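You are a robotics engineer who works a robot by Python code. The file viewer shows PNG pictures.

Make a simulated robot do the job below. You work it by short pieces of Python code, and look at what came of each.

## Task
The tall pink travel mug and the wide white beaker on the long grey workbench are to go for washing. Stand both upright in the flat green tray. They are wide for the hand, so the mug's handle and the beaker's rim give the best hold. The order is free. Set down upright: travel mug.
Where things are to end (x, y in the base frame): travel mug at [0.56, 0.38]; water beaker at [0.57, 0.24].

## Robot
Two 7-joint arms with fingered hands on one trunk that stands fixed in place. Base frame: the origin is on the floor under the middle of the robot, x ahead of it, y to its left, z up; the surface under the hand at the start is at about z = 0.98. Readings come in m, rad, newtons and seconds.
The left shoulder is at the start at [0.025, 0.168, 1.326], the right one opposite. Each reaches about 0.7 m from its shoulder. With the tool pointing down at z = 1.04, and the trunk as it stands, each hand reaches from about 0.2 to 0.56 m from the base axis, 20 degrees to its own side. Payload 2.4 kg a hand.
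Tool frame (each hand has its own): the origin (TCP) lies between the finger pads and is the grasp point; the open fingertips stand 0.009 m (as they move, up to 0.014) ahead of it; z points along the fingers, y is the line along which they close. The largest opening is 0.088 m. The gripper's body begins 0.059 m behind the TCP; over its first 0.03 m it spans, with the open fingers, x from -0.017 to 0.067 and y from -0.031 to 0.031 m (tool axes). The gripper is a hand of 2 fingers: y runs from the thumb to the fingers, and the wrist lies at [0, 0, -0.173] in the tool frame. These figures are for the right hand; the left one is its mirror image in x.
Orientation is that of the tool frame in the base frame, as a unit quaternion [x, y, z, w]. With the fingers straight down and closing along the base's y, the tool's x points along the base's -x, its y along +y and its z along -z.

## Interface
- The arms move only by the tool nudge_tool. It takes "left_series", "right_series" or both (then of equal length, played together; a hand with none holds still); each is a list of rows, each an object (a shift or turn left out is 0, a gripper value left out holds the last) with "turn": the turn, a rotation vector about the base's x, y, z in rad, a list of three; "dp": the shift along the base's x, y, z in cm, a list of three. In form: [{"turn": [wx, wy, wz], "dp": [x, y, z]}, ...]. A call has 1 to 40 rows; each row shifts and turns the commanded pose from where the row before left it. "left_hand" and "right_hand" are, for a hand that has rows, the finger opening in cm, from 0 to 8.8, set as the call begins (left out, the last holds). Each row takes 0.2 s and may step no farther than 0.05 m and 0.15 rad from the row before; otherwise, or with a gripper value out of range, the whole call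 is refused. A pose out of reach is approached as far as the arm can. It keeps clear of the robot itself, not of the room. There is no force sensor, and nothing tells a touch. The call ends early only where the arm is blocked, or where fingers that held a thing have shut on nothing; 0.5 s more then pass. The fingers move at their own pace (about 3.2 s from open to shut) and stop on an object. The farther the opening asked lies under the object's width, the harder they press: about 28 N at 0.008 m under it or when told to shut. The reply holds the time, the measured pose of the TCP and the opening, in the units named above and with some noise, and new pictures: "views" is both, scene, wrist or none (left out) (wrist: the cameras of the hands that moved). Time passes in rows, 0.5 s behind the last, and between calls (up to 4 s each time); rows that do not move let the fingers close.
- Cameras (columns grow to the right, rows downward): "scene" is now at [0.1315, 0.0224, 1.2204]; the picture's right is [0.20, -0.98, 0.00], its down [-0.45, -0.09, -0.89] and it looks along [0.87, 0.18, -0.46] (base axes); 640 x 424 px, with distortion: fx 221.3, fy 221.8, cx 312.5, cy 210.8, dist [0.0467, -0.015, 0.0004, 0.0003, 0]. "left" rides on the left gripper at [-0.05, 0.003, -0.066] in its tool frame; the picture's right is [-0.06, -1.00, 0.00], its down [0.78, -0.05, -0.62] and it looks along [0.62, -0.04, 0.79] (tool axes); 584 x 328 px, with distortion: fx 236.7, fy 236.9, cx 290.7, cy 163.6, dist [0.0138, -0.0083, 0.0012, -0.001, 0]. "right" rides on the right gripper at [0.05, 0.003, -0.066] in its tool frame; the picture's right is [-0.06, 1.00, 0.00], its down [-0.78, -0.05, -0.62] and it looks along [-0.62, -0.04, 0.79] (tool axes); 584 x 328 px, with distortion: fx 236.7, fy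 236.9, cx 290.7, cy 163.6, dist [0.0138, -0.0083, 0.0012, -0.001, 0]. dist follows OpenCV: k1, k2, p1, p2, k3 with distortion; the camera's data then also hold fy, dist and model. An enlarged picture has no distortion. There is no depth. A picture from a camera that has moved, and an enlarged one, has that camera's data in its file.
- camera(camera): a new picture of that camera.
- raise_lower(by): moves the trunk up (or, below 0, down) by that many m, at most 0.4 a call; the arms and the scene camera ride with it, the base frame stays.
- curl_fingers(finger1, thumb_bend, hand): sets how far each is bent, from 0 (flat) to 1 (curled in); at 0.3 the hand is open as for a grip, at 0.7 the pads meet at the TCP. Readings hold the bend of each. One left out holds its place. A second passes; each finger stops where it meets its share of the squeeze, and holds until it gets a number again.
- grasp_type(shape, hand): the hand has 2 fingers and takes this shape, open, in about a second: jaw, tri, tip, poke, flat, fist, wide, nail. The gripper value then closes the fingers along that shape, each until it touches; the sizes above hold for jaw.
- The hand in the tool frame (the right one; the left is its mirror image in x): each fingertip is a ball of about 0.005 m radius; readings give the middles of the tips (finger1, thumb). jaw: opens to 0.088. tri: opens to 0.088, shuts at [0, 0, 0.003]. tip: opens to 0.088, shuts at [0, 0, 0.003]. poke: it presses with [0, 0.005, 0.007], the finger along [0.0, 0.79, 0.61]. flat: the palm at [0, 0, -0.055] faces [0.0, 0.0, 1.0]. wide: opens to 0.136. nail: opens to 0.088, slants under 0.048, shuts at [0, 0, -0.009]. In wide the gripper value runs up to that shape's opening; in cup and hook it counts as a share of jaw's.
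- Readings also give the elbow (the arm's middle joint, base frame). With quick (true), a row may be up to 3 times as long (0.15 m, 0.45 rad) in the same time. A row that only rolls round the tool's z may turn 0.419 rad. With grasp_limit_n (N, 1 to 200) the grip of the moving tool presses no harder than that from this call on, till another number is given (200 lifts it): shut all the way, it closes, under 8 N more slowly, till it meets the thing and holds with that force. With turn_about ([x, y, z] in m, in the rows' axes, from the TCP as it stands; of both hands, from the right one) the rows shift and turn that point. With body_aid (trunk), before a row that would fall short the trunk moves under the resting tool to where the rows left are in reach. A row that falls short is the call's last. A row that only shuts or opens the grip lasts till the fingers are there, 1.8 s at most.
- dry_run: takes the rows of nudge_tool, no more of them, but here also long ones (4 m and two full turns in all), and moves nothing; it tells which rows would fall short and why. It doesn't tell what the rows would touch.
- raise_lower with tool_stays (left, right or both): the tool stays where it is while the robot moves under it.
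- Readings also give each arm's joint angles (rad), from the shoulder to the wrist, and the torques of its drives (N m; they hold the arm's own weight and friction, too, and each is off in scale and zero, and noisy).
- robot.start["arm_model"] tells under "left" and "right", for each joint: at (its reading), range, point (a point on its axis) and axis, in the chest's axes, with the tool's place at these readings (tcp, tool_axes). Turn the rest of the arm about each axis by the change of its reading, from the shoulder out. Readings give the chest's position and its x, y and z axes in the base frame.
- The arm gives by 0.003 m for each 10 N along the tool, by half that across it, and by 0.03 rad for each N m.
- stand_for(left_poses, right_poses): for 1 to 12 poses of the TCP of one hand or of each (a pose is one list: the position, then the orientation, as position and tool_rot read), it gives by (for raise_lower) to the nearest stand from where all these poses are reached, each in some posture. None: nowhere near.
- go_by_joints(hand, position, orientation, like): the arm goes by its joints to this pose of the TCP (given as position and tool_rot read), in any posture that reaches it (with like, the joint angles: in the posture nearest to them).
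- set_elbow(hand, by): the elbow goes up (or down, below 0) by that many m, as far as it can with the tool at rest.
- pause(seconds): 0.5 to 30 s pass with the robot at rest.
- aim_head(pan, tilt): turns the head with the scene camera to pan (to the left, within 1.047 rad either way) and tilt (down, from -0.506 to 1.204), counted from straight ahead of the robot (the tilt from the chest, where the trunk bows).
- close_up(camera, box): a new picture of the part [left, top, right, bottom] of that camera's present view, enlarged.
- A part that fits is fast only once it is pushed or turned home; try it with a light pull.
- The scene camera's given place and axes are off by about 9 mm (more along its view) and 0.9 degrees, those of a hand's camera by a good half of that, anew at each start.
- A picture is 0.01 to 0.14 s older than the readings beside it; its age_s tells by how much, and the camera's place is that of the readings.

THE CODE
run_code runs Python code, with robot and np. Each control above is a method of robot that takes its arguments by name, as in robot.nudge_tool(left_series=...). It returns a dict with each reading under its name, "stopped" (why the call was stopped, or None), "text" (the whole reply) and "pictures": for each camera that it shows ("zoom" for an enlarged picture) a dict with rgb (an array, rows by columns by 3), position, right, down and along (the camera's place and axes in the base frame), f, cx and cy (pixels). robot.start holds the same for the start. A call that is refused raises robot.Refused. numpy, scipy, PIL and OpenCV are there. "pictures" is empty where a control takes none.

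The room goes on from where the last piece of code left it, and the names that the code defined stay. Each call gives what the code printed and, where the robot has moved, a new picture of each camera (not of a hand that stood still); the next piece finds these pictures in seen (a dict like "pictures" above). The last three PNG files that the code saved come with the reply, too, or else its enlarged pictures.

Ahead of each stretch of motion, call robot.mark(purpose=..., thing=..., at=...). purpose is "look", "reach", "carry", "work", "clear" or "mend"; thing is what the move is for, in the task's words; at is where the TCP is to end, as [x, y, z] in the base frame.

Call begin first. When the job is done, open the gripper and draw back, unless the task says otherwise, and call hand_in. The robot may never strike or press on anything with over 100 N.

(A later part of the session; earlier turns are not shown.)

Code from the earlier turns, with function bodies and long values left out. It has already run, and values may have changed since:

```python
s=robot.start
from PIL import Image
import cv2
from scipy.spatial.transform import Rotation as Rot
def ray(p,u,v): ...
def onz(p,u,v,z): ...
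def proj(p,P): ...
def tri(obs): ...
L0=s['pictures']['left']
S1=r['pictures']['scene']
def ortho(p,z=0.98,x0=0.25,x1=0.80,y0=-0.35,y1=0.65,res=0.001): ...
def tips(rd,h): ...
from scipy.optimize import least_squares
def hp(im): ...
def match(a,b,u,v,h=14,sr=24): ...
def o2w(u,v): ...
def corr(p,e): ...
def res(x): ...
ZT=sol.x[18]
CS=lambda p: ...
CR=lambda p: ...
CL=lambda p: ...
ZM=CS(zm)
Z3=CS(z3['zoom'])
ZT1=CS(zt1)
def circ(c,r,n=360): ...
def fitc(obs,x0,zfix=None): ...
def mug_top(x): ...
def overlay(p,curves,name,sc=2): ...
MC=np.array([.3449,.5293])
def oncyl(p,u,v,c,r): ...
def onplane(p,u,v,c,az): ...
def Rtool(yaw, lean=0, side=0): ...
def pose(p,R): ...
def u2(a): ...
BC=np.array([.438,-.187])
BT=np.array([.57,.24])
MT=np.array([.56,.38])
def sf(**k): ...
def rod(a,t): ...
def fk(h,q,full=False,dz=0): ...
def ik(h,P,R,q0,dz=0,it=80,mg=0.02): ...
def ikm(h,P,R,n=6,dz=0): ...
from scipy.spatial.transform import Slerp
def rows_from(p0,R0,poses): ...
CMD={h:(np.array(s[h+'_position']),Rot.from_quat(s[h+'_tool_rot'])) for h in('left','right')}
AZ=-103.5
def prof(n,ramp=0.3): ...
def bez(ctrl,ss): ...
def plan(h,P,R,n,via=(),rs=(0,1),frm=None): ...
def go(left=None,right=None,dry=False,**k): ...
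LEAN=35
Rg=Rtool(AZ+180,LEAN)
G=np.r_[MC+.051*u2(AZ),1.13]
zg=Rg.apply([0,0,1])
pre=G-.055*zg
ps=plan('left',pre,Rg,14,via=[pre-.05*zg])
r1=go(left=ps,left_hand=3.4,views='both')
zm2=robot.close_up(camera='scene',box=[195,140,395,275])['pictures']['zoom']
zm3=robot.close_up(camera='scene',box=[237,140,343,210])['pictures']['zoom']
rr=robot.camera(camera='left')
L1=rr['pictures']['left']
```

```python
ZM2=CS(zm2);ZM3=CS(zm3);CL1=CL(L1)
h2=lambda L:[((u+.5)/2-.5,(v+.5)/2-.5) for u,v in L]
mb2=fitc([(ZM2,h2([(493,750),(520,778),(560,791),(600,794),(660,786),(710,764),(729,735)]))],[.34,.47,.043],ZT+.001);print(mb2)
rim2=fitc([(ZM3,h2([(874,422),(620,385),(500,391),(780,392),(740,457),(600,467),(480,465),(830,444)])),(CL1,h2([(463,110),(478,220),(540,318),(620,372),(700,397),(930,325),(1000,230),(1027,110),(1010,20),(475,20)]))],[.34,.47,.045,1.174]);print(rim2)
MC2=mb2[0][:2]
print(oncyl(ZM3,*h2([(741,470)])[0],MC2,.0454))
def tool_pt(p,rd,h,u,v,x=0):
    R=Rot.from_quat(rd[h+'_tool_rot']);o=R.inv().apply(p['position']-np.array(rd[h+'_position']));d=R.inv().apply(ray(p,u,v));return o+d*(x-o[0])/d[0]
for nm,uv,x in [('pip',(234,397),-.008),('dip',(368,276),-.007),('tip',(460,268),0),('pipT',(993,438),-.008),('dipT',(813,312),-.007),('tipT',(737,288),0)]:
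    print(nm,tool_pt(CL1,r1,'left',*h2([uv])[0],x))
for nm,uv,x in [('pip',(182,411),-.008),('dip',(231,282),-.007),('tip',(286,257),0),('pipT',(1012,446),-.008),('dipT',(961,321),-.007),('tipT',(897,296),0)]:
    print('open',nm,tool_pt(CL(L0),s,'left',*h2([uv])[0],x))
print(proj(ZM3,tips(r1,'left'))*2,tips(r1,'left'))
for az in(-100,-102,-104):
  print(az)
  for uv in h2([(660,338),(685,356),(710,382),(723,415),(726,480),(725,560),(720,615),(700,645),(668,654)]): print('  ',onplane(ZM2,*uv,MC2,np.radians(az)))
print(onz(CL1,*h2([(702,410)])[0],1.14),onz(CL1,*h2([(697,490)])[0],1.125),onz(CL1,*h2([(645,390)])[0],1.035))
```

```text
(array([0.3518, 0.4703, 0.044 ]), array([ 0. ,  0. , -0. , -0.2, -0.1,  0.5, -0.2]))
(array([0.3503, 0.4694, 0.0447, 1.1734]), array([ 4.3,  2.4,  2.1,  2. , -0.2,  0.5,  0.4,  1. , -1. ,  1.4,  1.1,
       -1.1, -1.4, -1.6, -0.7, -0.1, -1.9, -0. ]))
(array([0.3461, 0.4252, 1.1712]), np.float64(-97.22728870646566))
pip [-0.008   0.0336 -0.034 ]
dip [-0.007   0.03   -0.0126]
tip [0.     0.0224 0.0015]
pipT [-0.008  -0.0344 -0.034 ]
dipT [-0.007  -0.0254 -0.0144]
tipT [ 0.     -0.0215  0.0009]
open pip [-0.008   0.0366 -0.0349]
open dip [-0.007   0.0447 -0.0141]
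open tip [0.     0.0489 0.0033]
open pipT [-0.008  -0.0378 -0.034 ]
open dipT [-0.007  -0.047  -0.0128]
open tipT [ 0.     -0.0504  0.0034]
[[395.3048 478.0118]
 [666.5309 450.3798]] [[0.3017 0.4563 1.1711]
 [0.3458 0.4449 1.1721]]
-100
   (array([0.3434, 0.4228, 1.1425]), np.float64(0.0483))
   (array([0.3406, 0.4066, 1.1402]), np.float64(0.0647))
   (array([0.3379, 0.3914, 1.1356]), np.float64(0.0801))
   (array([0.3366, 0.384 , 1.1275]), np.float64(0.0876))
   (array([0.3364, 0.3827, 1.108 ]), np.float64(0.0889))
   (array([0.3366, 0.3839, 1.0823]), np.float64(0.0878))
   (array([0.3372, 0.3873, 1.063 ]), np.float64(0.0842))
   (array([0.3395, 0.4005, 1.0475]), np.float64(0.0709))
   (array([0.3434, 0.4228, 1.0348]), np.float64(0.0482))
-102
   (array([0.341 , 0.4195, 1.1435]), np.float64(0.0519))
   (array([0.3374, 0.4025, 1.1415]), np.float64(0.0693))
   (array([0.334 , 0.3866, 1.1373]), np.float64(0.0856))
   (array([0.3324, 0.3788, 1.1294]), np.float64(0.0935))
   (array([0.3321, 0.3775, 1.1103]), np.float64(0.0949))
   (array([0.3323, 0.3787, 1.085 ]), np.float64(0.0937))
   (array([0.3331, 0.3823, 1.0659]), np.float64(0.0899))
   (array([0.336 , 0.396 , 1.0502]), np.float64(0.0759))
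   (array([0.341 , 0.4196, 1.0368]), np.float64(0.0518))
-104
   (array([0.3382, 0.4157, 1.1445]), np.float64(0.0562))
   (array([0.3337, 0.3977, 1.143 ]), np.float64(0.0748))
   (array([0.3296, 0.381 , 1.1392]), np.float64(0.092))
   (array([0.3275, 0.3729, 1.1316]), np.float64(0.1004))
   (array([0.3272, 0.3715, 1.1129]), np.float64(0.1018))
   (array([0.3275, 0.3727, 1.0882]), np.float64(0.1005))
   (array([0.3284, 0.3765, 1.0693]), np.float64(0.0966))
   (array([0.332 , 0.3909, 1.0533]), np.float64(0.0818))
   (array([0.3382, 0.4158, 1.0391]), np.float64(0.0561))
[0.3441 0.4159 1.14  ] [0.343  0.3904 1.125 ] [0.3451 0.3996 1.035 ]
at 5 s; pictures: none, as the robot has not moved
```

```python
MC2=np.array([.351,.4698]);AZ2=-96.8;RB=.0805
def Rhandle(az,beta,phi=15):
    rad=np.r_[u2(az),0];up=np.array([0,0,1.]);f=np.r_[u2(az+90),0]
    y=-rad*np.cos(np.radians(phi))+up*np.sin(np.radians(phi))
    x0=np.cross(y,f)
    z=f*np.cos(np.radians(beta))+x0*np.sin(np.radians(beta))
    return Rot.from_matrix(np.array([np.cross(y,z),y,z]).T)
# chair back height
for z in (.95,1.0,1.05,1.1):
    print(z,onz(CL(L0),460/2,300/2,z),onz(CL(L0),470/2,120/2,z),'|',onz(CS(S1),215,286,z),onz(CS(S1),100,315,z),onz(CL1,50,235,z))
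p0,R0c=CMD['left']
for beta in (20,30,40):
  Rg=Rhandle(AZ2,beta);G=np.r_[MC2+RB*u2(AZ2),1.098];zg=Rg.apply([0,0,1])
  print(beta,Rg.as_matrix().T,np.degrees((Rg*R0c.inv()).magnitude()))
  for azp in (-125,-135):
    Rp=Rhandle(azp,beta);Pp=np.r_[MT+RB*u2(azp),1.102]
    ps=[(p0+[0,-.01,.03],R0c),(G-.05*zg,Rg),(G,Rg),(G+[0,0,.045],Rg),(Pp+[0,0,.045],Rp),(Pp,Rp),(Pp-.07*Rp.apply([0,0,1]),Rp)]
    print(beta,azp,robot.dry_run(left_series=rows_from(*CMD['left'],ps))['text'],np.linalg.norm(Pp-.173*Rp.apply([0,0,1])-[.025,.168,1.326]))
print(oncyl(ZM2,*h2([(655,337)])[0],MC2,.044),oncyl(ZM2,*h2([(664,654)])[0],MC2,.044))
print(tri([(ZM2,*h2([(719,400)])[0]),(CL1,*h2([(697,497)])[0])]))
```

```text
0.95 [0.05   0.4069 0.95  ] [0.2278 0.3829 0.95  ] | [0.1952 0.5244 0.95  ] [0.0193 0.5744 0.95  ] [0.0134 0.3908 0.95  ]
1.0 [0.0866 0.3934 1.    ] [0.242  0.3724 1.    ] | [0.1773 0.4485 1.    ] [0.0317 0.4899 1.    ] [0.0644 0.4002 1.    ]
1.05 [0.1232 0.3799 1.05  ] [0.2563 0.3619 1.05  ] | [0.1595 0.3725 1.05  ] [0.0442 0.4053 1.05  ] [0.1154 0.4096 1.05  ]
1.1 [0.1598 0.3664 1.1   ] [0.2705 0.3515 1.1   ] | [0.1417 0.2966 1.1   ] [0.0566 0.3208 1.1   ] [0.1663 0.419  1.1   ]
20 [[-0.3108  0.282  -0.9077]
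 [ 0.1144  0.9591  0.2588]
 [ 0.9436 -0.0234 -0.3304]] 94.24181933928107
20 -125 left hand would fall short: row 5 (row 5: the arm can't take that pose from this posture; short by 0.08 m and 0.209 rad; another posture of the arm reaches the last pose; with body_aid the robot looks for a place from which the rows are in reach)
left fingertips at the last pose, as now bent (base frame): [[0.47, 0.361, 1.129], [0.445, 0.326, 1.117]] 0.44674401298259325
20 -135 left hand would fall short: row 6, 7 (row 6: joint 1 at its end (1 is at the shoulder); short by 0.035 m and 0.0 rad; another posture of the arm reaches the last pose; with body_aid the robot looks for a place from which the rows are in reach)
left fingertips at the last pose, as now bent (base frame): [[0.468, 0.376, 1.129], [0.437, 0.346, 1.117]] 0.46811995563306413
30 [[-0.4699  0.2818 -0.8365]
 [ 0.1144  0.9591  0.2588]
 [ 0.8753  0.026  -0.483 ]] 90.42323847715477
30 -125 every row is in reach
left fingertips at the last pose, as now bent (base frame): [[0.473, 0.356, 1.139], [0.447, 0.32, 1.128]] 0.4360792216453493
30 -135 every row is in reach
left fingertips at the last pose, as now bent (base frame): [[0.47, 0.371, 1.139], [0.439, 0.341, 1.128]] 0.4547494820355266
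40 [[-0.6148  0.273  -0.7399]
 [ 0.1144  0.9591  0.2588]
 [ 0.7804  0.0745 -0.6209]] 87.36709328553913
40 -125 every row is in reach
left fingertips at the last pose, as now bent (base frame): [[0.477, 0.35, 1.148], [0.451, 0.315, 1.137]] 0.4304816700798948
40 -135 every row is in reach
left fingertips at the last pose, as now bent (base frame): [[0.473, 0.364, 1.148], [0.441, 0.334, 1.137]] 0.44529065805460605
(array([0.3442, 0.4263, 1.1421]), np.float64(-98.94108978031248)) (array([0.3444, 0.4263, 1.0333]), np.float64(-98.68687391011241))
(array([0.3414, 0.391 , 1.1298]), [array([ 0.6, -0.3]), array([-0.8, -0.4])])
at 5 s; pictures: scene
```

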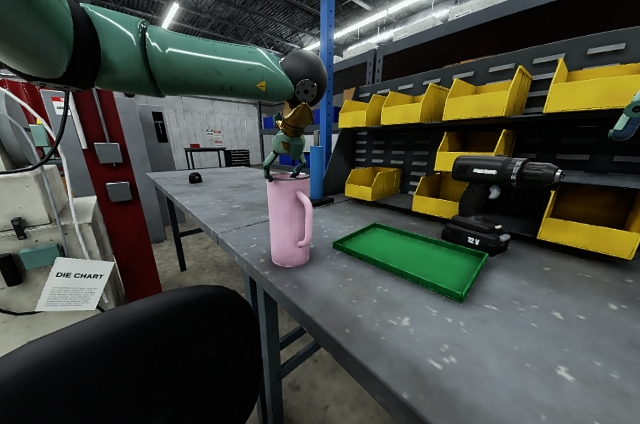

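```python
def hand_spheres(w):
    t=w/2+.0055;out=[]
    for sg,dd in((1,.0085),(-1,.005)):
        J=[np.array([0,sg*.018,-.062]),np.array([0,sg*.034,-.034]),np.array([0,sg*(t+dd),-.013]),np.array([0,sg*t,.0035])]
        for a,b,r in zip(J[:-1],J[1:],(.0075,.0065,.0055)):
            for k in np.linspace(0,1,5): out.append([*(a+(b-a)*k),r])
        out.append([*J[1],.0105]);out.append([*J[2],.0085])
    for x in np.linspace(-.062,.012,6):
        for y in(-.026,0,.026):
            for z in(-.064,-.085): out.append([x,y,z,.006])
    out.append([.05,0,-.11,.025]);out.append([0,0,-.173,.05])
    return np.array(out)
HP=np.array([(.044,1.142),(.054,1.1395),(.0645,1.136),(.0745,1.1305),(.080,1.1225),(.0812,1.107),(.080,1.085),(.077,1.0615),(.064,1.045),(.044,1.033)])
HPd=np.stack([np.interp(np.linspace(0,9,70),np.arange(10),HP[:,k]) for k in(0,1)],1)
def d_shell(P,c,ri,ro,zt):
    r=np.linalg.norm(P[:,:2]-c,axis=1);dr=np.maximum(np.maximum(r-ro,ri-r),0);dz=np.maximum(P[:,2]-zt,0);return np.hypot(dr,dz)
def clear_mug(P,R,w,c,az,dz=0):
    S=hand_spheres(w);W=P+R.apply(S[:,:3])
    H=np.c_[c+HPd[:,:1]*u2(az),HPd[:,1]+dz]
    return round(1e3*(d_shell(W,c,.039,.045,1.174+dz)-S[:,3]).min(),1),round(1e3*(np.linalg.norm(W[:,None]-H[None],axis=2).min(1)-S[:,3]-.007).min(),1)
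AZ2=-97.
Rg=Rhandle(AZ2,38);G=np.r_[MC2+RB*u2(AZ2),1.095];zg=Rg.apply([0,0,1])
pre=G-.032*zg
p0,R0c=CMD['left']
ps=plan('left',pre,Rg,18,via=[p0+[-.005,-.012,.06],np.array([.295,.375,1.20]),pre-.04*zg],rs=(0.08,0.93))
for P,R in ps+plan('left',G,Rg,5,frm=ps[-1]): print(P,clear_mug(P,R,.026,MC2,AZ2))
go(left=ps,dry=True)
```

```text
[0.3255 0.4487 1.1766] (np.float64(-5.0), np.float64(25.2))
[0.325  0.4475 1.1812] (np.float64(-1.0), np.float64(28.6))
[0.3239 0.4449 1.1881] (np.float64(6.2), np.float64(33.8))
[0.3218 0.4399 1.1959] (np.float64(13.8), np.float64(39.7))
[0.3182 0.4319 1.202 ] (np.float64(19.8), np.float64(45.6))
[0.3135 0.4219 1.2035] (np.float64(25.0), np.float64(49.4))
[0.3088 0.4124 1.2002] (np.float64(29.2), np.float64(50.1))
[0.3047 0.4043 1.1937] (np.float64(30.2), np.float64(48.5))
[0.3014 0.3979 1.1852] (np.float64(31.2), np.float64(45.6))
[0.299  0.393  1.1754] (np.float64(32.7), np.float64(42.4))
[0.2976 0.3895 1.1649] (np.float64(34.1), np.float64(38.8))
[0.2975 0.3873 1.1539] (np.float64(34.0), np.float64(36.2))
[0.2988 0.3863 1.1429] (np.float64(32.4), np.float64(32.2))
[0.3018 0.3863 1.1325] (np.float64(29.4), np.float64(25.9))
[0.3062 0.3869 1.124 ] (np.float64(24.9), np.float64(20.2))
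[0.3108 0.3875 1.1182] (np.float64(20.9), np.float64(16.6))
[0.3143 0.3878 1.115 ] (np.float64(18.4), np.float64(14.5))
[0.3155 0.3879 1.114 ] (np.float64(17.6), np.float64(13.6))
[0.3187 0.3882 1.1117] (np.float64(15.5), np.float64(11.4))
[0.3252 0.3887 1.1069] (np.float64(11.6), np.float64(7.9))
[0.3316 0.3892 1.1021] (np.float64(8.1), np.float64(5.9))
[0.338  0.3897 1.0974] (np.float64(5.2), np.float64(5.6))
[0.3412 0.3899 1.095 ] (np.float64(3.9), np.float64(5.4))
left_series max step 1.1191060640779886 0.12831498446904266
every row is in reach
left fingertips at the last pose, as now bent (base frame): [[0.32, 0.408, 1.117], [0.314, 0.364, 1.106]]
at 5 s; pictures: scene
```

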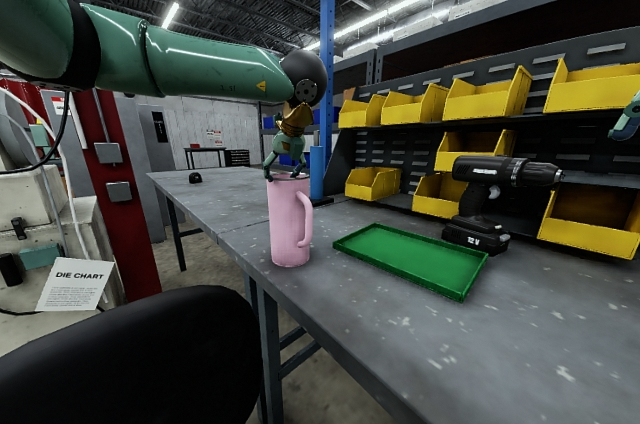

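```python
ps=plan('left',pre,Rg,17,via=[p0+[-.005,-.010,.055],np.array([.295,.375,1.195]),pre-.04*zg],rs=(0.08,0.95))
robot.mark(purpose='mend',thing='travel mug',at=[float(v) for v in pre])
r2=go(left=ps,views='both')
zm4=robot.close_up(camera='scene',box=[195,140,395,275])['pictures']['zoom'];ZM4=CS(zm4)
L2=CL(robot.camera(camera='left')['pictures']['left'])
def mug_curves(c,az,dz=0): return [circ([*c,ZT+dz],.044,60),circ([*c,1.1735+dz],.0452,60),np.c_[c+HPd[:,:1]*u2(az),HPd[:,1]+dz]]
overlay(ZM4,mug_curves(MC2,AZ2)+[tips(r2,'left')],'a.png');overlay(L2,mug_curves(MC2,AZ2)+[tips(r2,'left')],'b.png')
```

```text
left pos [0.3145, 0.3861, 1.1117] err [-0.001  -0.0018 -0.0023] rot err [-0.0103  0.0032  0.0008]
 w 0.0335 tips [[-0.0002, 0.0229, 0.0044], [-0.0001, -0.0226, 0.0029]] q [1.417, 1.906, -1.955, 2.225, -2.908, 0.422, -0.618] tq [0.71, 0.79, 3.05, 0.53, -8.78, -0.04, 0.06] elbow [-0.0413, 0.4322, 1.3271]
stopped None t 9.5 chest [0.0073, 0.0015, 1.3362]
at 10 s; pictures: scene, left, a.png, b.png
```

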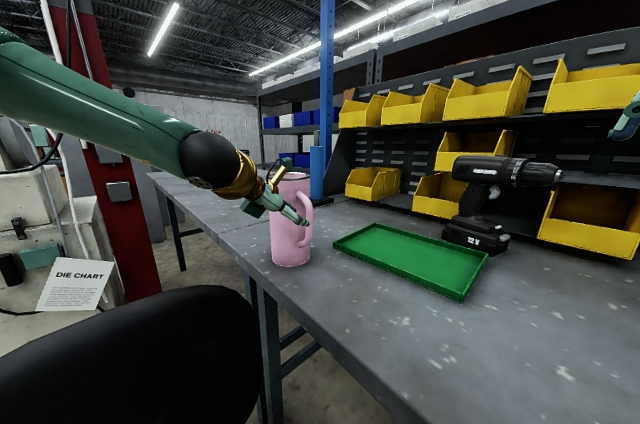

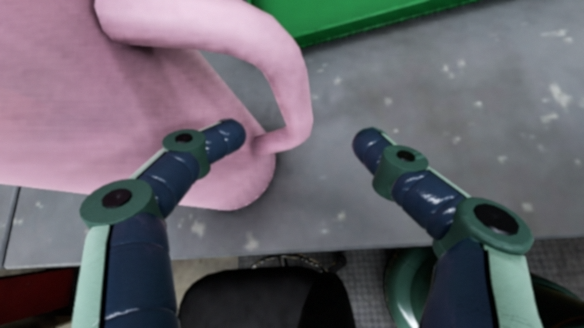

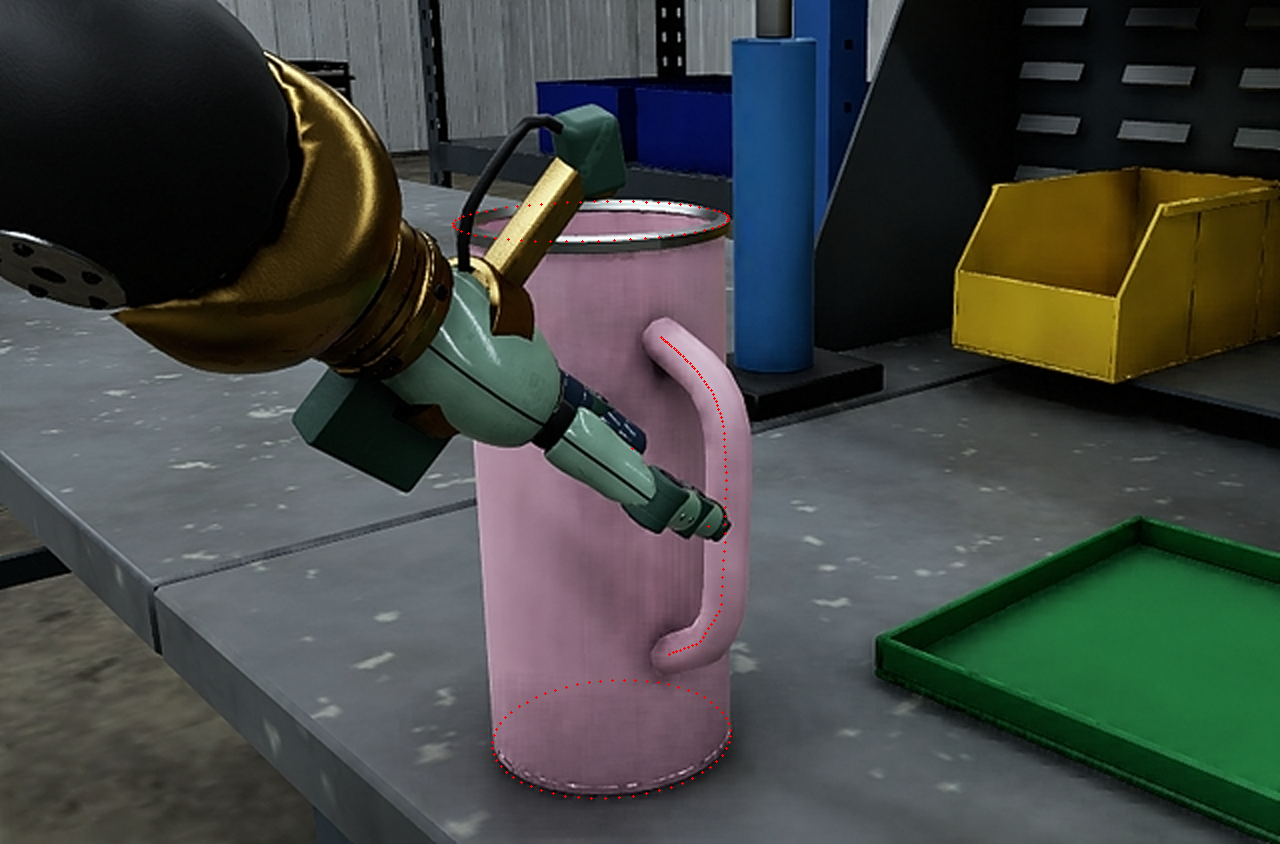

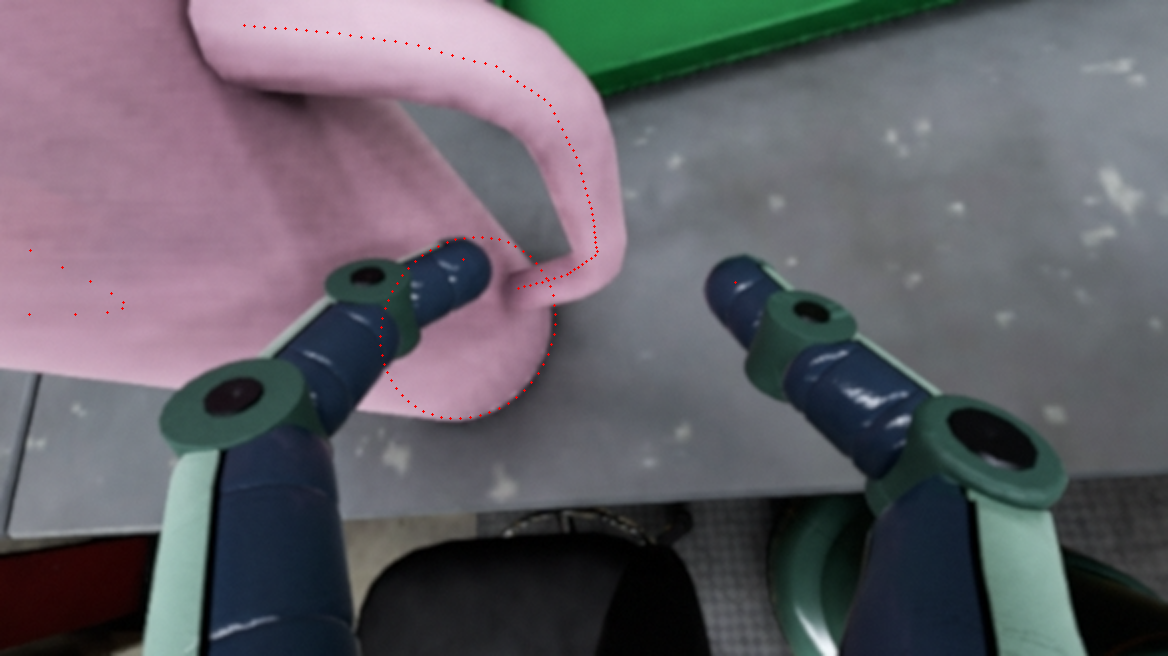

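```python
OFF=np.array([.0043,.002,.007])
def ike(h,P,R,ez,q0):
    def f(q):
        p,T,pts,_=fk(h,q,True);return np.r_[p+OFF-P,.2*Rot.from_matrix(R.as_matrix()@T.T).as_rotvec(),.3*(pts[3][2]-ez)]
    r=least_squares(f,q0);return r.x,np.linalg.norm(r.fun)
print(fk('left',r2['left_joint angles'])[0]+OFF)
AZP=-130;Rp=Rhandle(AZP,38);Pp=np.r_[MT+RB*u2(AZP),1.099]
for nm,P,R in(('pre',pre,Rg),('G',G,Rg),('lift',G+[0,0,.04],Rg),('mid',(G+Pp)/2+[0,0,.04],Rhandle(-113,38)),('over',Pp+[0,0,.04],Rp),('place',Pp,Rp)):
    q=np.array(r2['left_joint angles'])
    for ez in(1.36,1.327,1.29,1.25,1.2,1.15):
        q,e=ike('left',P,R,ez,q);print(nm,ez,q.round(2),round(e,4))
```

```text
[0.315  0.3862 1.1123]
pre 1.36 [ 0.93  1.88 -1.58  2.22 -3.2   0.41 -0.23] 0.0
pre 1.327 [ 1.42  1.91 -1.95  2.22 -2.89  0.43 -0.64] 0.0
pre 1.29 [ 1.81  1.99 -2.22  2.22 -2.63  0.49 -1.01] 0.0
pre 1.25 [ 2.1   2.11 -2.37  2.22 -2.45  0.6  -1.31] 0.0
pre 1.2 [ 2.35  2.27 -2.45  2.22 -2.34  0.76 -1.58] 0.0
pre 1.15 [ 2.56  2.46 -2.46  2.22 -2.29  0.95 -1.81] 0.0
G 1.36 [ 0.42  1.78 -1.13  2.11 -3.38  0.44  0.03] 0.0
G 1.327 [ 1.27  1.77 -1.87  2.11 -3.07  0.42 -0.4 ] 0.0
G 1.29 [ 1.9   1.86 -2.36  2.11 -2.78  0.46 -0.83] 0.0
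G 1.25 [ 2.22  2.   -2.55  2.11 -2.56  0.55 -1.18] 0.0
G 1.2 [ 2.46  2.19 -2.61  2.11 -2.41  0.7  -1.51] 0.0
G 1.15 [ 2.64  2.4  -2.6   2.11 -2.35  0.88 -1.77] 0.0
lift 1.36 [ 0.89  1.85 -1.41  2.19 -2.9   0.41 -0.46] 0.0
lift 1.327 [ 1.43  1.85 -1.84  2.19 -2.66  0.47 -0.81] 0.0
lift 1.29 [ 1.89  1.92 -2.18  2.19 -2.48  0.56 -1.1 ] 0.0
lift 1.25 [ 2.21  2.03 -2.38  2.19 -2.37  0.68 -1.33] 0.0
lift 1.2 [ 2.48  2.2  -2.48  2.19 -2.31  0.84 -1.56] 0.0
lift 1.15 [ 2.7   2.39 -2.5   2.19 -2.29  1.04 -1.77] 0.0
mid 1.36 [ 2.65  1.37 -3.14  1.9  -2.47  0.18 -0.9 ] 0.0
mid 1.327 [ 2.47  1.52 -2.84  1.9  -2.13  0.3  -1.35] 0.0
mid 1.29 [-0.13  1.46 -0.11  1.9  -2.03  0.45 -1.57] 0.0
mid 1.25 [-0.16  1.29  0.05  1.9  -2.01  0.61 -1.73] 0.0
mid 1.2 [-0.1   1.08  0.17  1.9  -2.04  0.82 -1.88] 0.0
mid 1.15 [-0.    0.83  0.29  1.9  -2.12  1.05 -2.05] 0.0
over 1.36 [ 1.98  1.08 -2.52  1.44 -0.09  0.27 -3.25] 0.0
over 1.327 [ 1.7   1.18 -2.07  1.44 -0.78  0.34 -2.73] 0.0
over 1.29 [ 1.26  1.21 -1.46  1.44 -1.19  0.49 -2.48] 0.0
over 1.25 [ 0.84  1.14 -0.86  1.44 -1.46  0.67 -2.4 ] 0.0
over 1.2 [ 0.57  0.95 -0.34  1.44 -1.72  0.92 -2.41] 0.0
over 1.15 [ 0.52  0.64  0.08  1.44 -2.03  1.24 -2.52] 0.0
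place 1.36 [ 1.93  0.93 -2.73  1.37 -2.34 -0.33 -0.88] 0.0
place 1.327 [ 1.72  1.09 -2.3   1.37 -3.25 -0.25 -0.19] 0.0
place 1.29 [ 1.34  1.17 -1.72  1.37 -4.03 -0.35  0.39] 0.0
place 1.25 [ 0.9   1.14 -1.08  1.37 -4.44 -0.52  0.6 ] 0.0
place 1.2 [ 0.57  0.97 -0.49  1.37 -4.77 -0.77  0.65] 0.0
place 1.15 [ 0.46  0.7  -0.03  1.37 -5.07 -1.07  0.57] 0.0
at 10 s; pictures: none, as the robot has not moved
```

```python
robot.mark(purpose='reach',thing='travel mug',at=[float(v) for v in G])
r3=robot.set_elbow(hand='left',by=-0.065)
print(r3['text'])
ps=[(G,Rg),(G+[0,0,.04],Rg),(Pp+[0,0,.04],Rp),(Pp,Rp),(Pp-.06*Rp.apply([0,0,1]),Rp)]
print(robot.dry_run(left_series=rows_from(*CMD['left'],ps))['text'])
print(robot.dry_run(left_series=rows_from(*CMD['left'],ps[:1]))['text'],G+Rg.apply(r3['left_fingertips']))
```

```text
time: 10.7
left_position: [0.3132, 0.3863, 1.1127]
left_tool_rot: [0.112, 0.886, 0.089, 0.442]
left_gripper_width: 0.0335
left_shape: jaw
left_bend: [0.55, 0.55]
left_fingertips: [[-0.0002, 0.0229, 0.0044], [-0.0001, -0.0226, 0.0029]]
left_joint angles: [2.021, 2.075, -2.344, 2.225, -2.51, 0.555, -1.223]
left_joint torques: [-0.63, -3.0, 2.97, 0.79, 0.01, -0.17, 0.03]
left_elbow: [-0.0719, 0.4143, 1.2605]
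right_position: [0.3572, 0.0243, 1.2465]
right_tool_rot: [-0.001, 1.0, -0.002, 0.0]
right_gripper_width: 0.0882
right_shape: jaw
right_bend: [0.3, 0.3]
right_fingertips: [[0.0003, 0.0493, 0.0041], [0.0002, -0.0495, 0.0026]]
right_joint angles: [1.485, 0.211, -1.131, 1.674, 1.506, -1.997, -0.147]
right_joint torques: [10.5, -0.01, 2.75, 1.05, -0.14, 0.17, 0.02]
right_elbow: [0.2935, -0.2007, 1.3106]
trunk travel left (down, up): [-0.555, 0.295]
chest position: [0.007, 0.0014, 1.3362]
chest axes: [[0.9998, 0.0, -0.0201], [0.0, 1.0, -0.0016], [0.0201, 0.0016, 0.9998]]
head pan, tilt: [0.848, 0.302]
every row is in reach
left fingertips at the last pose, as now bent (base frame): [[0.48, 0.354, 1.137], [0.452, 0.322, 1.126]]
every row is in reach
left fingertips at the last pose, as now bent (base frame): [[0.345, 0.41, 1.098], [0.339, 0.366, 1.087]] [[0.3475 0.4121 1.0985]
 [0.3409 0.3684 1.0875]]
at 11 s; pictures: scene
```

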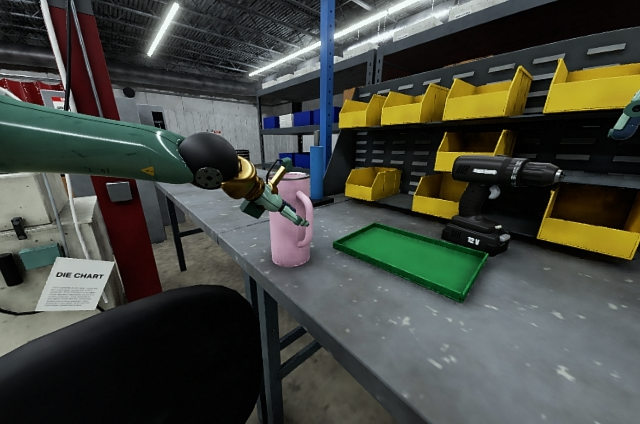

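```python
def rebase(r,h='left',rot=False):
    CMD[h]=(np.array(r[h+'_position']),Rot.from_quat(r[h+'_tool_rot']) if rot else CMD[h][1])
print((Rot.from_quat(r3['left_tool_rot'])*Rg.inv()).as_rotvec())
rebase(r3)
r4=go(left=plan('left',G,Rg,6),left_hand=2.5,views='both')
ZM5=CS(robot.close_up(camera='scene',box=[195,140,395,275])['pictures']['zoom'])
L3=CL(robot.camera(camera='left')['pictures']['left'])
overlay(ZM5,mug_curves(MC2,AZ2)+[tips(r4,'left')],'a.png');overlay(L3,mug_curves(MC2,AZ2)+[tips(r4,'left')],'b.png')
```

```text
[-0.0026 -0.0013 -0.0024]
left pos [0.3416, 0.3915, 1.096] err [0.0004 0.0016 0.001 ] rot err [-0.0026 -0.0013 -0.0024]
 w 0.0249 tips [[0.0005, 0.0175, 0.0035], [-0.0005, -0.0179, 0.0035]] q [2.149, 1.957, -2.515, 2.107, -2.604, 0.513, -1.1] tq [0.45, -4.19, 3.31, 1.05, -0.01, -0.1, 0.03] elbow [-0.0381, 0.423, 1.2609]
stopped None t 12.2 chest [0.0075, 0.0015, 1.3362]
at 12 s; pictures: scene, left, a.png, b.png
```

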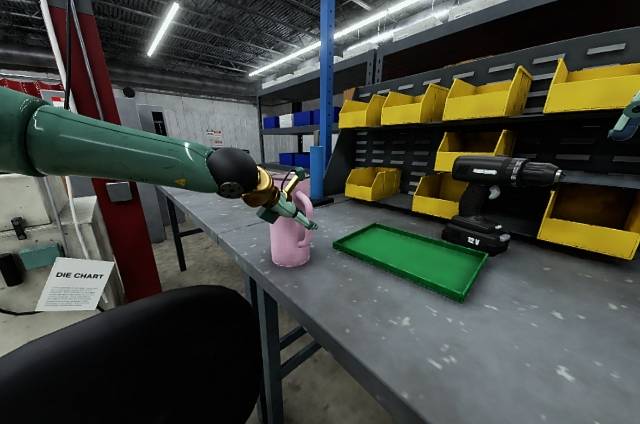

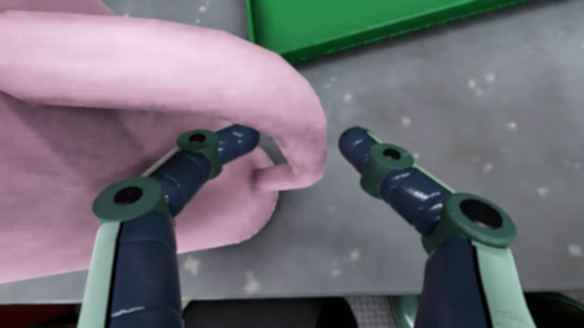

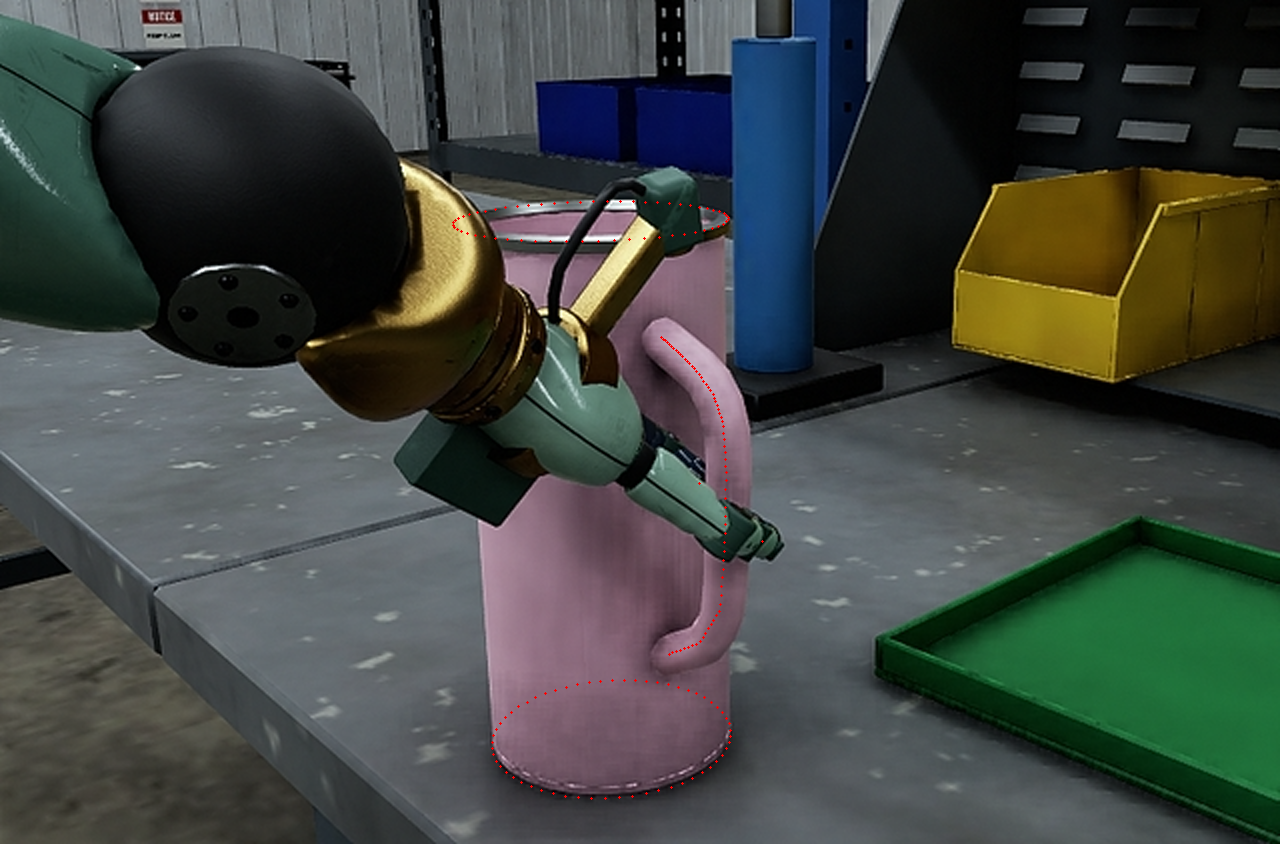

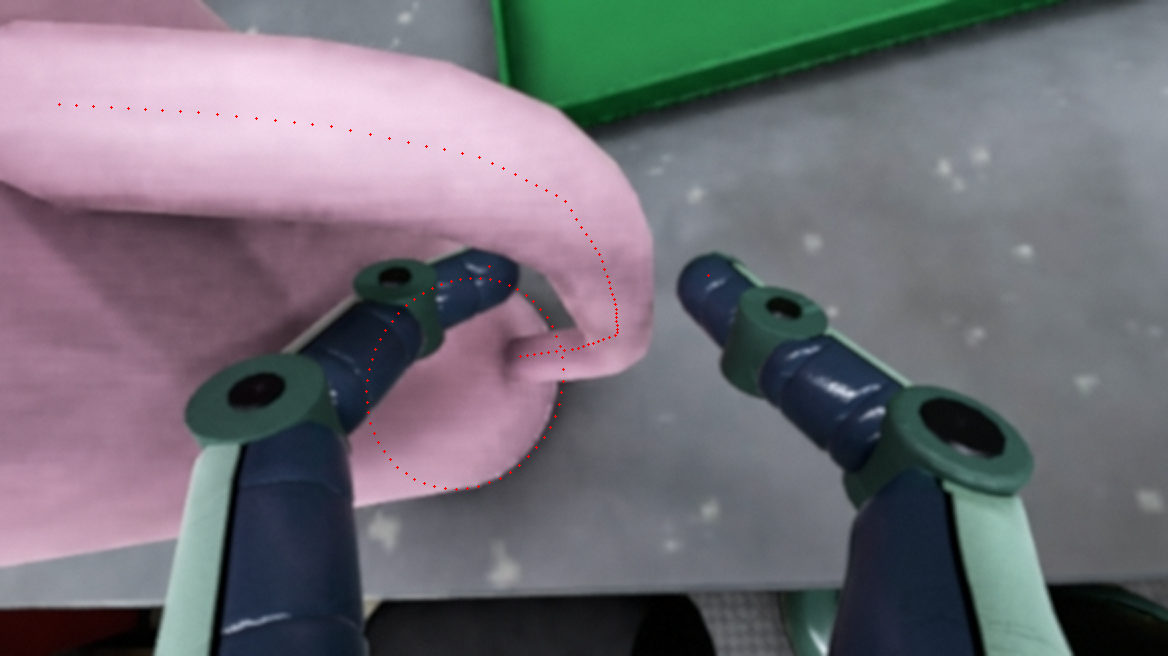

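```python
rebase(r4)
Gc=np.array([.3406,.3902,1.096])
r5=go(left=[(Gc,Rg)]*7,left_hand=0,views='both')
ZM6=CS(robot.close_up(camera='scene',box=[195,140,395,275])['pictures']['zoom'])
L4=CL(robot.camera(camera='left')['pictures']['left'])
overlay(ZM6,mug_curves(MC2,AZ2)+[tips(r5,'left')],'a.png');overlay(L4,mug_curves(MC2,AZ2)+[tips(r5,'left')],'b.png')
```

```text
left pos [0.3417, 0.3898, 1.0953] err [ 0.0011 -0.0004 -0.0007] rot err [-0.0044 -0.0011 -0.0033]
 w 0.0072 tips [[0.0002, 0.0072, -0.0001], [0.0004, 0.0025, -0.001]] q [2.154, 1.958, -2.522, 2.112, -2.613, 0.517, -1.093] tq [0.14, -3.78, 3.7, 1.32, -0.05, -0.2, 0.0] elbow [-0.0376, 0.4225, 1.2573]
stopped None t 14.1 chest [0.0076, 0.0017, 1.3362]
at 14 s; pictures: scene, left, a.png, b.png
```

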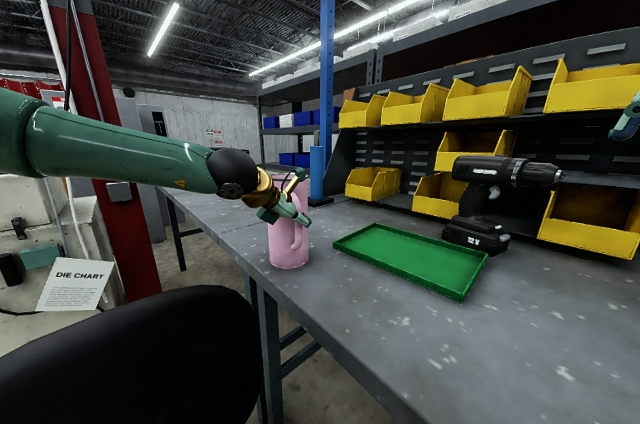

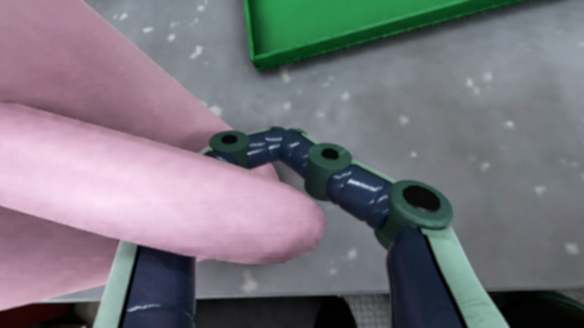

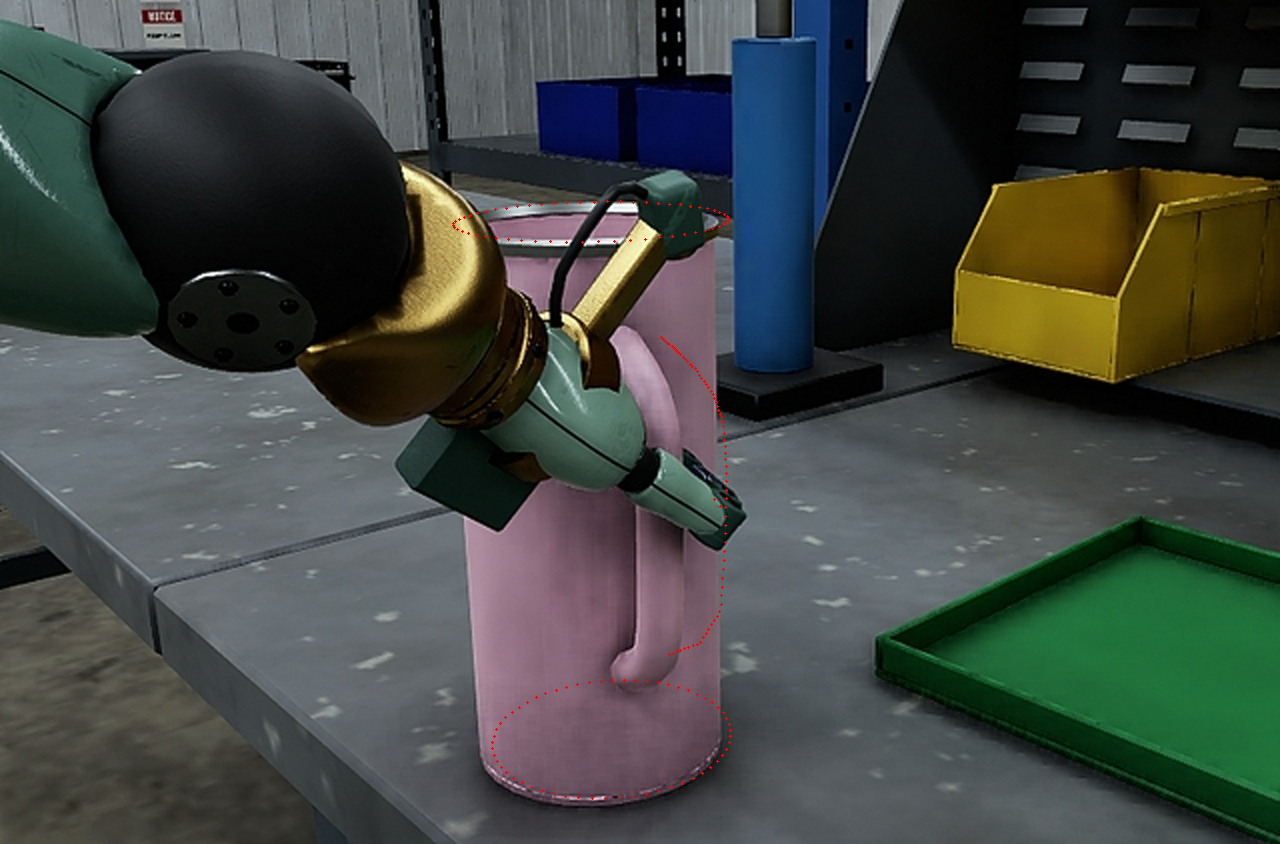

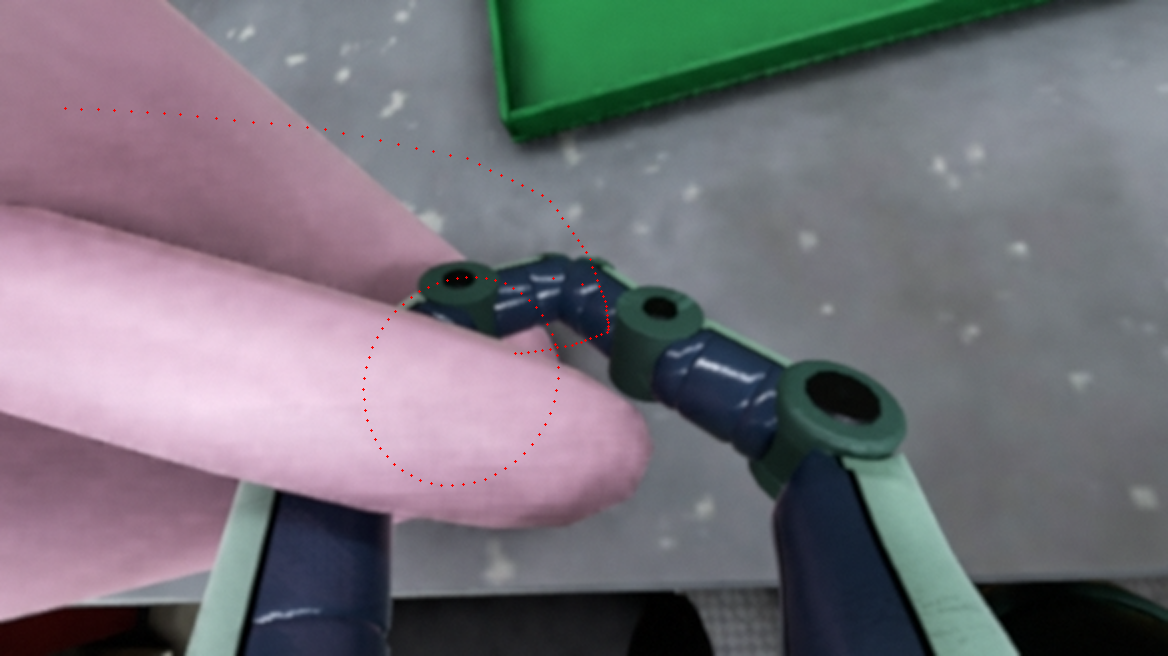

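```python
print(r5['text'])
ZM7=CS(robot.close_up(camera='scene',box=[195,140,395,275])['pictures']['zoom'])
ZM8=CS(robot.close_up(camera='scene',box=[240,180,346,250])['pictures']['zoom'])
L5=CL(robot.close_up(camera='left',box=[100,80,500,305])['pictures']['zoom'])
mb3=fitc([(ZM7,h2([(483,762),(510,789),(550,803),(590,806),(650,799),(700,777),(722,745)]))],[.34,.47,.043],ZT+.001);print(mb3)
MC3=mb3[0][:2]-[.0008,.0005]
print(oncyl(ZM7,*h2([(629,667)])[0],MC3,.044))
print(tri([(ZM7,*h2([(657,420)])[0]),(L4,*h2([(585,452)])[0])]))
for nm,uv,x in [('dip',(459,278),-.007),('tip',(550,284),0),('pipT',(843,397),-.008),('dipT',(659,307),-.007),('tipT',(588,288),0)]:
    print(nm,tool_pt(L4,r5,'left',*h2([uv])[0],x))
AZ3=-108
overlay(ZM7,mug_curves(MC3,AZ3),'a.png');overlay(L5,mug_curves(MC3,AZ3)+[tips(r5,'left')],'b.png');overlay(ZM8,mug_curves(MC3,AZ3),'c.png')
```

```text
time: 14.1
left_position: [0.3417, 0.3898, 1.0953]
left_tool_rot: [0.112, 0.886, 0.088, 0.442]
left_gripper_width: 0.0072
left_shape: jaw
left_bend: [0.71, 0.77]
left_fingertips: [[0.0002, 0.0072, -0.0001], [0.0004, 0.0025, -0.001]]
left_joint angles: [2.154, 1.958, -2.522, 2.112, -2.613, 0.517, -1.093]
left_joint torques: [0.14, -3.78, 3.7, 1.32, -0.05, -0.2, 0.0]
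left_elbow: [-0.0376, 0.4225, 1.2573]
right_position: [0.3574, 0.0243, 1.2462]
right_tool_rot: [-0.001, 1.0, -0.002, 0.0]
right_gripper_width: 0.0882
right_shape: jaw
right_bend: [0.3, 0.3]
right_fingertips: [[0.0003, 0.0493, 0.0041], [0.0002, -0.0495, 0.0026]]
right_joint angles: [1.484, 0.213, -1.129, 1.677, 1.506, -1.997, -0.145]
right_joint torques: [10.86, -0.09, 2.91, 1.0, -0.03, 0.12, 0.06]
right_elbow: [0.2937, -0.2028, 1.3102]
left joints allow a turn about the tool's z of: [2.269, -4.189]
trunk travel left (down, up): [-0.555, 0.295]
chest position: [0.0076, 0.0017, 1.3362]
chest axes: [[0.9998, 0.0, -0.0205], [0.0, 1.0, -0.0018], [0.0205, 0.0018, 0.9998]]
head pan, tilt: [0.848, 0.302]
(array([0.3446, 0.4662, 0.0439]), array([ 0.2, -0.3, -0. , -0.2,  0.2,  0.4, -0.2]))
(array([0.3282, 0.4246, 1.0345]), np.float64(-110.80750099004293))
(array([0.3148, 0.3871, 1.1296]), [array([ 0.4, -0. ]), array([-0.9,  1.3])])
dip [-0.007   0.0189 -0.0128]
tip [ 0.      0.0076 -0.0023]
pipT [-0.008  -0.0233 -0.0313]
dipT [-0.007  -0.0067 -0.0164]
tipT [ 0.      0.0016 -0.0027]
at 14 s; pictures: a.png, b.png, c.png
```

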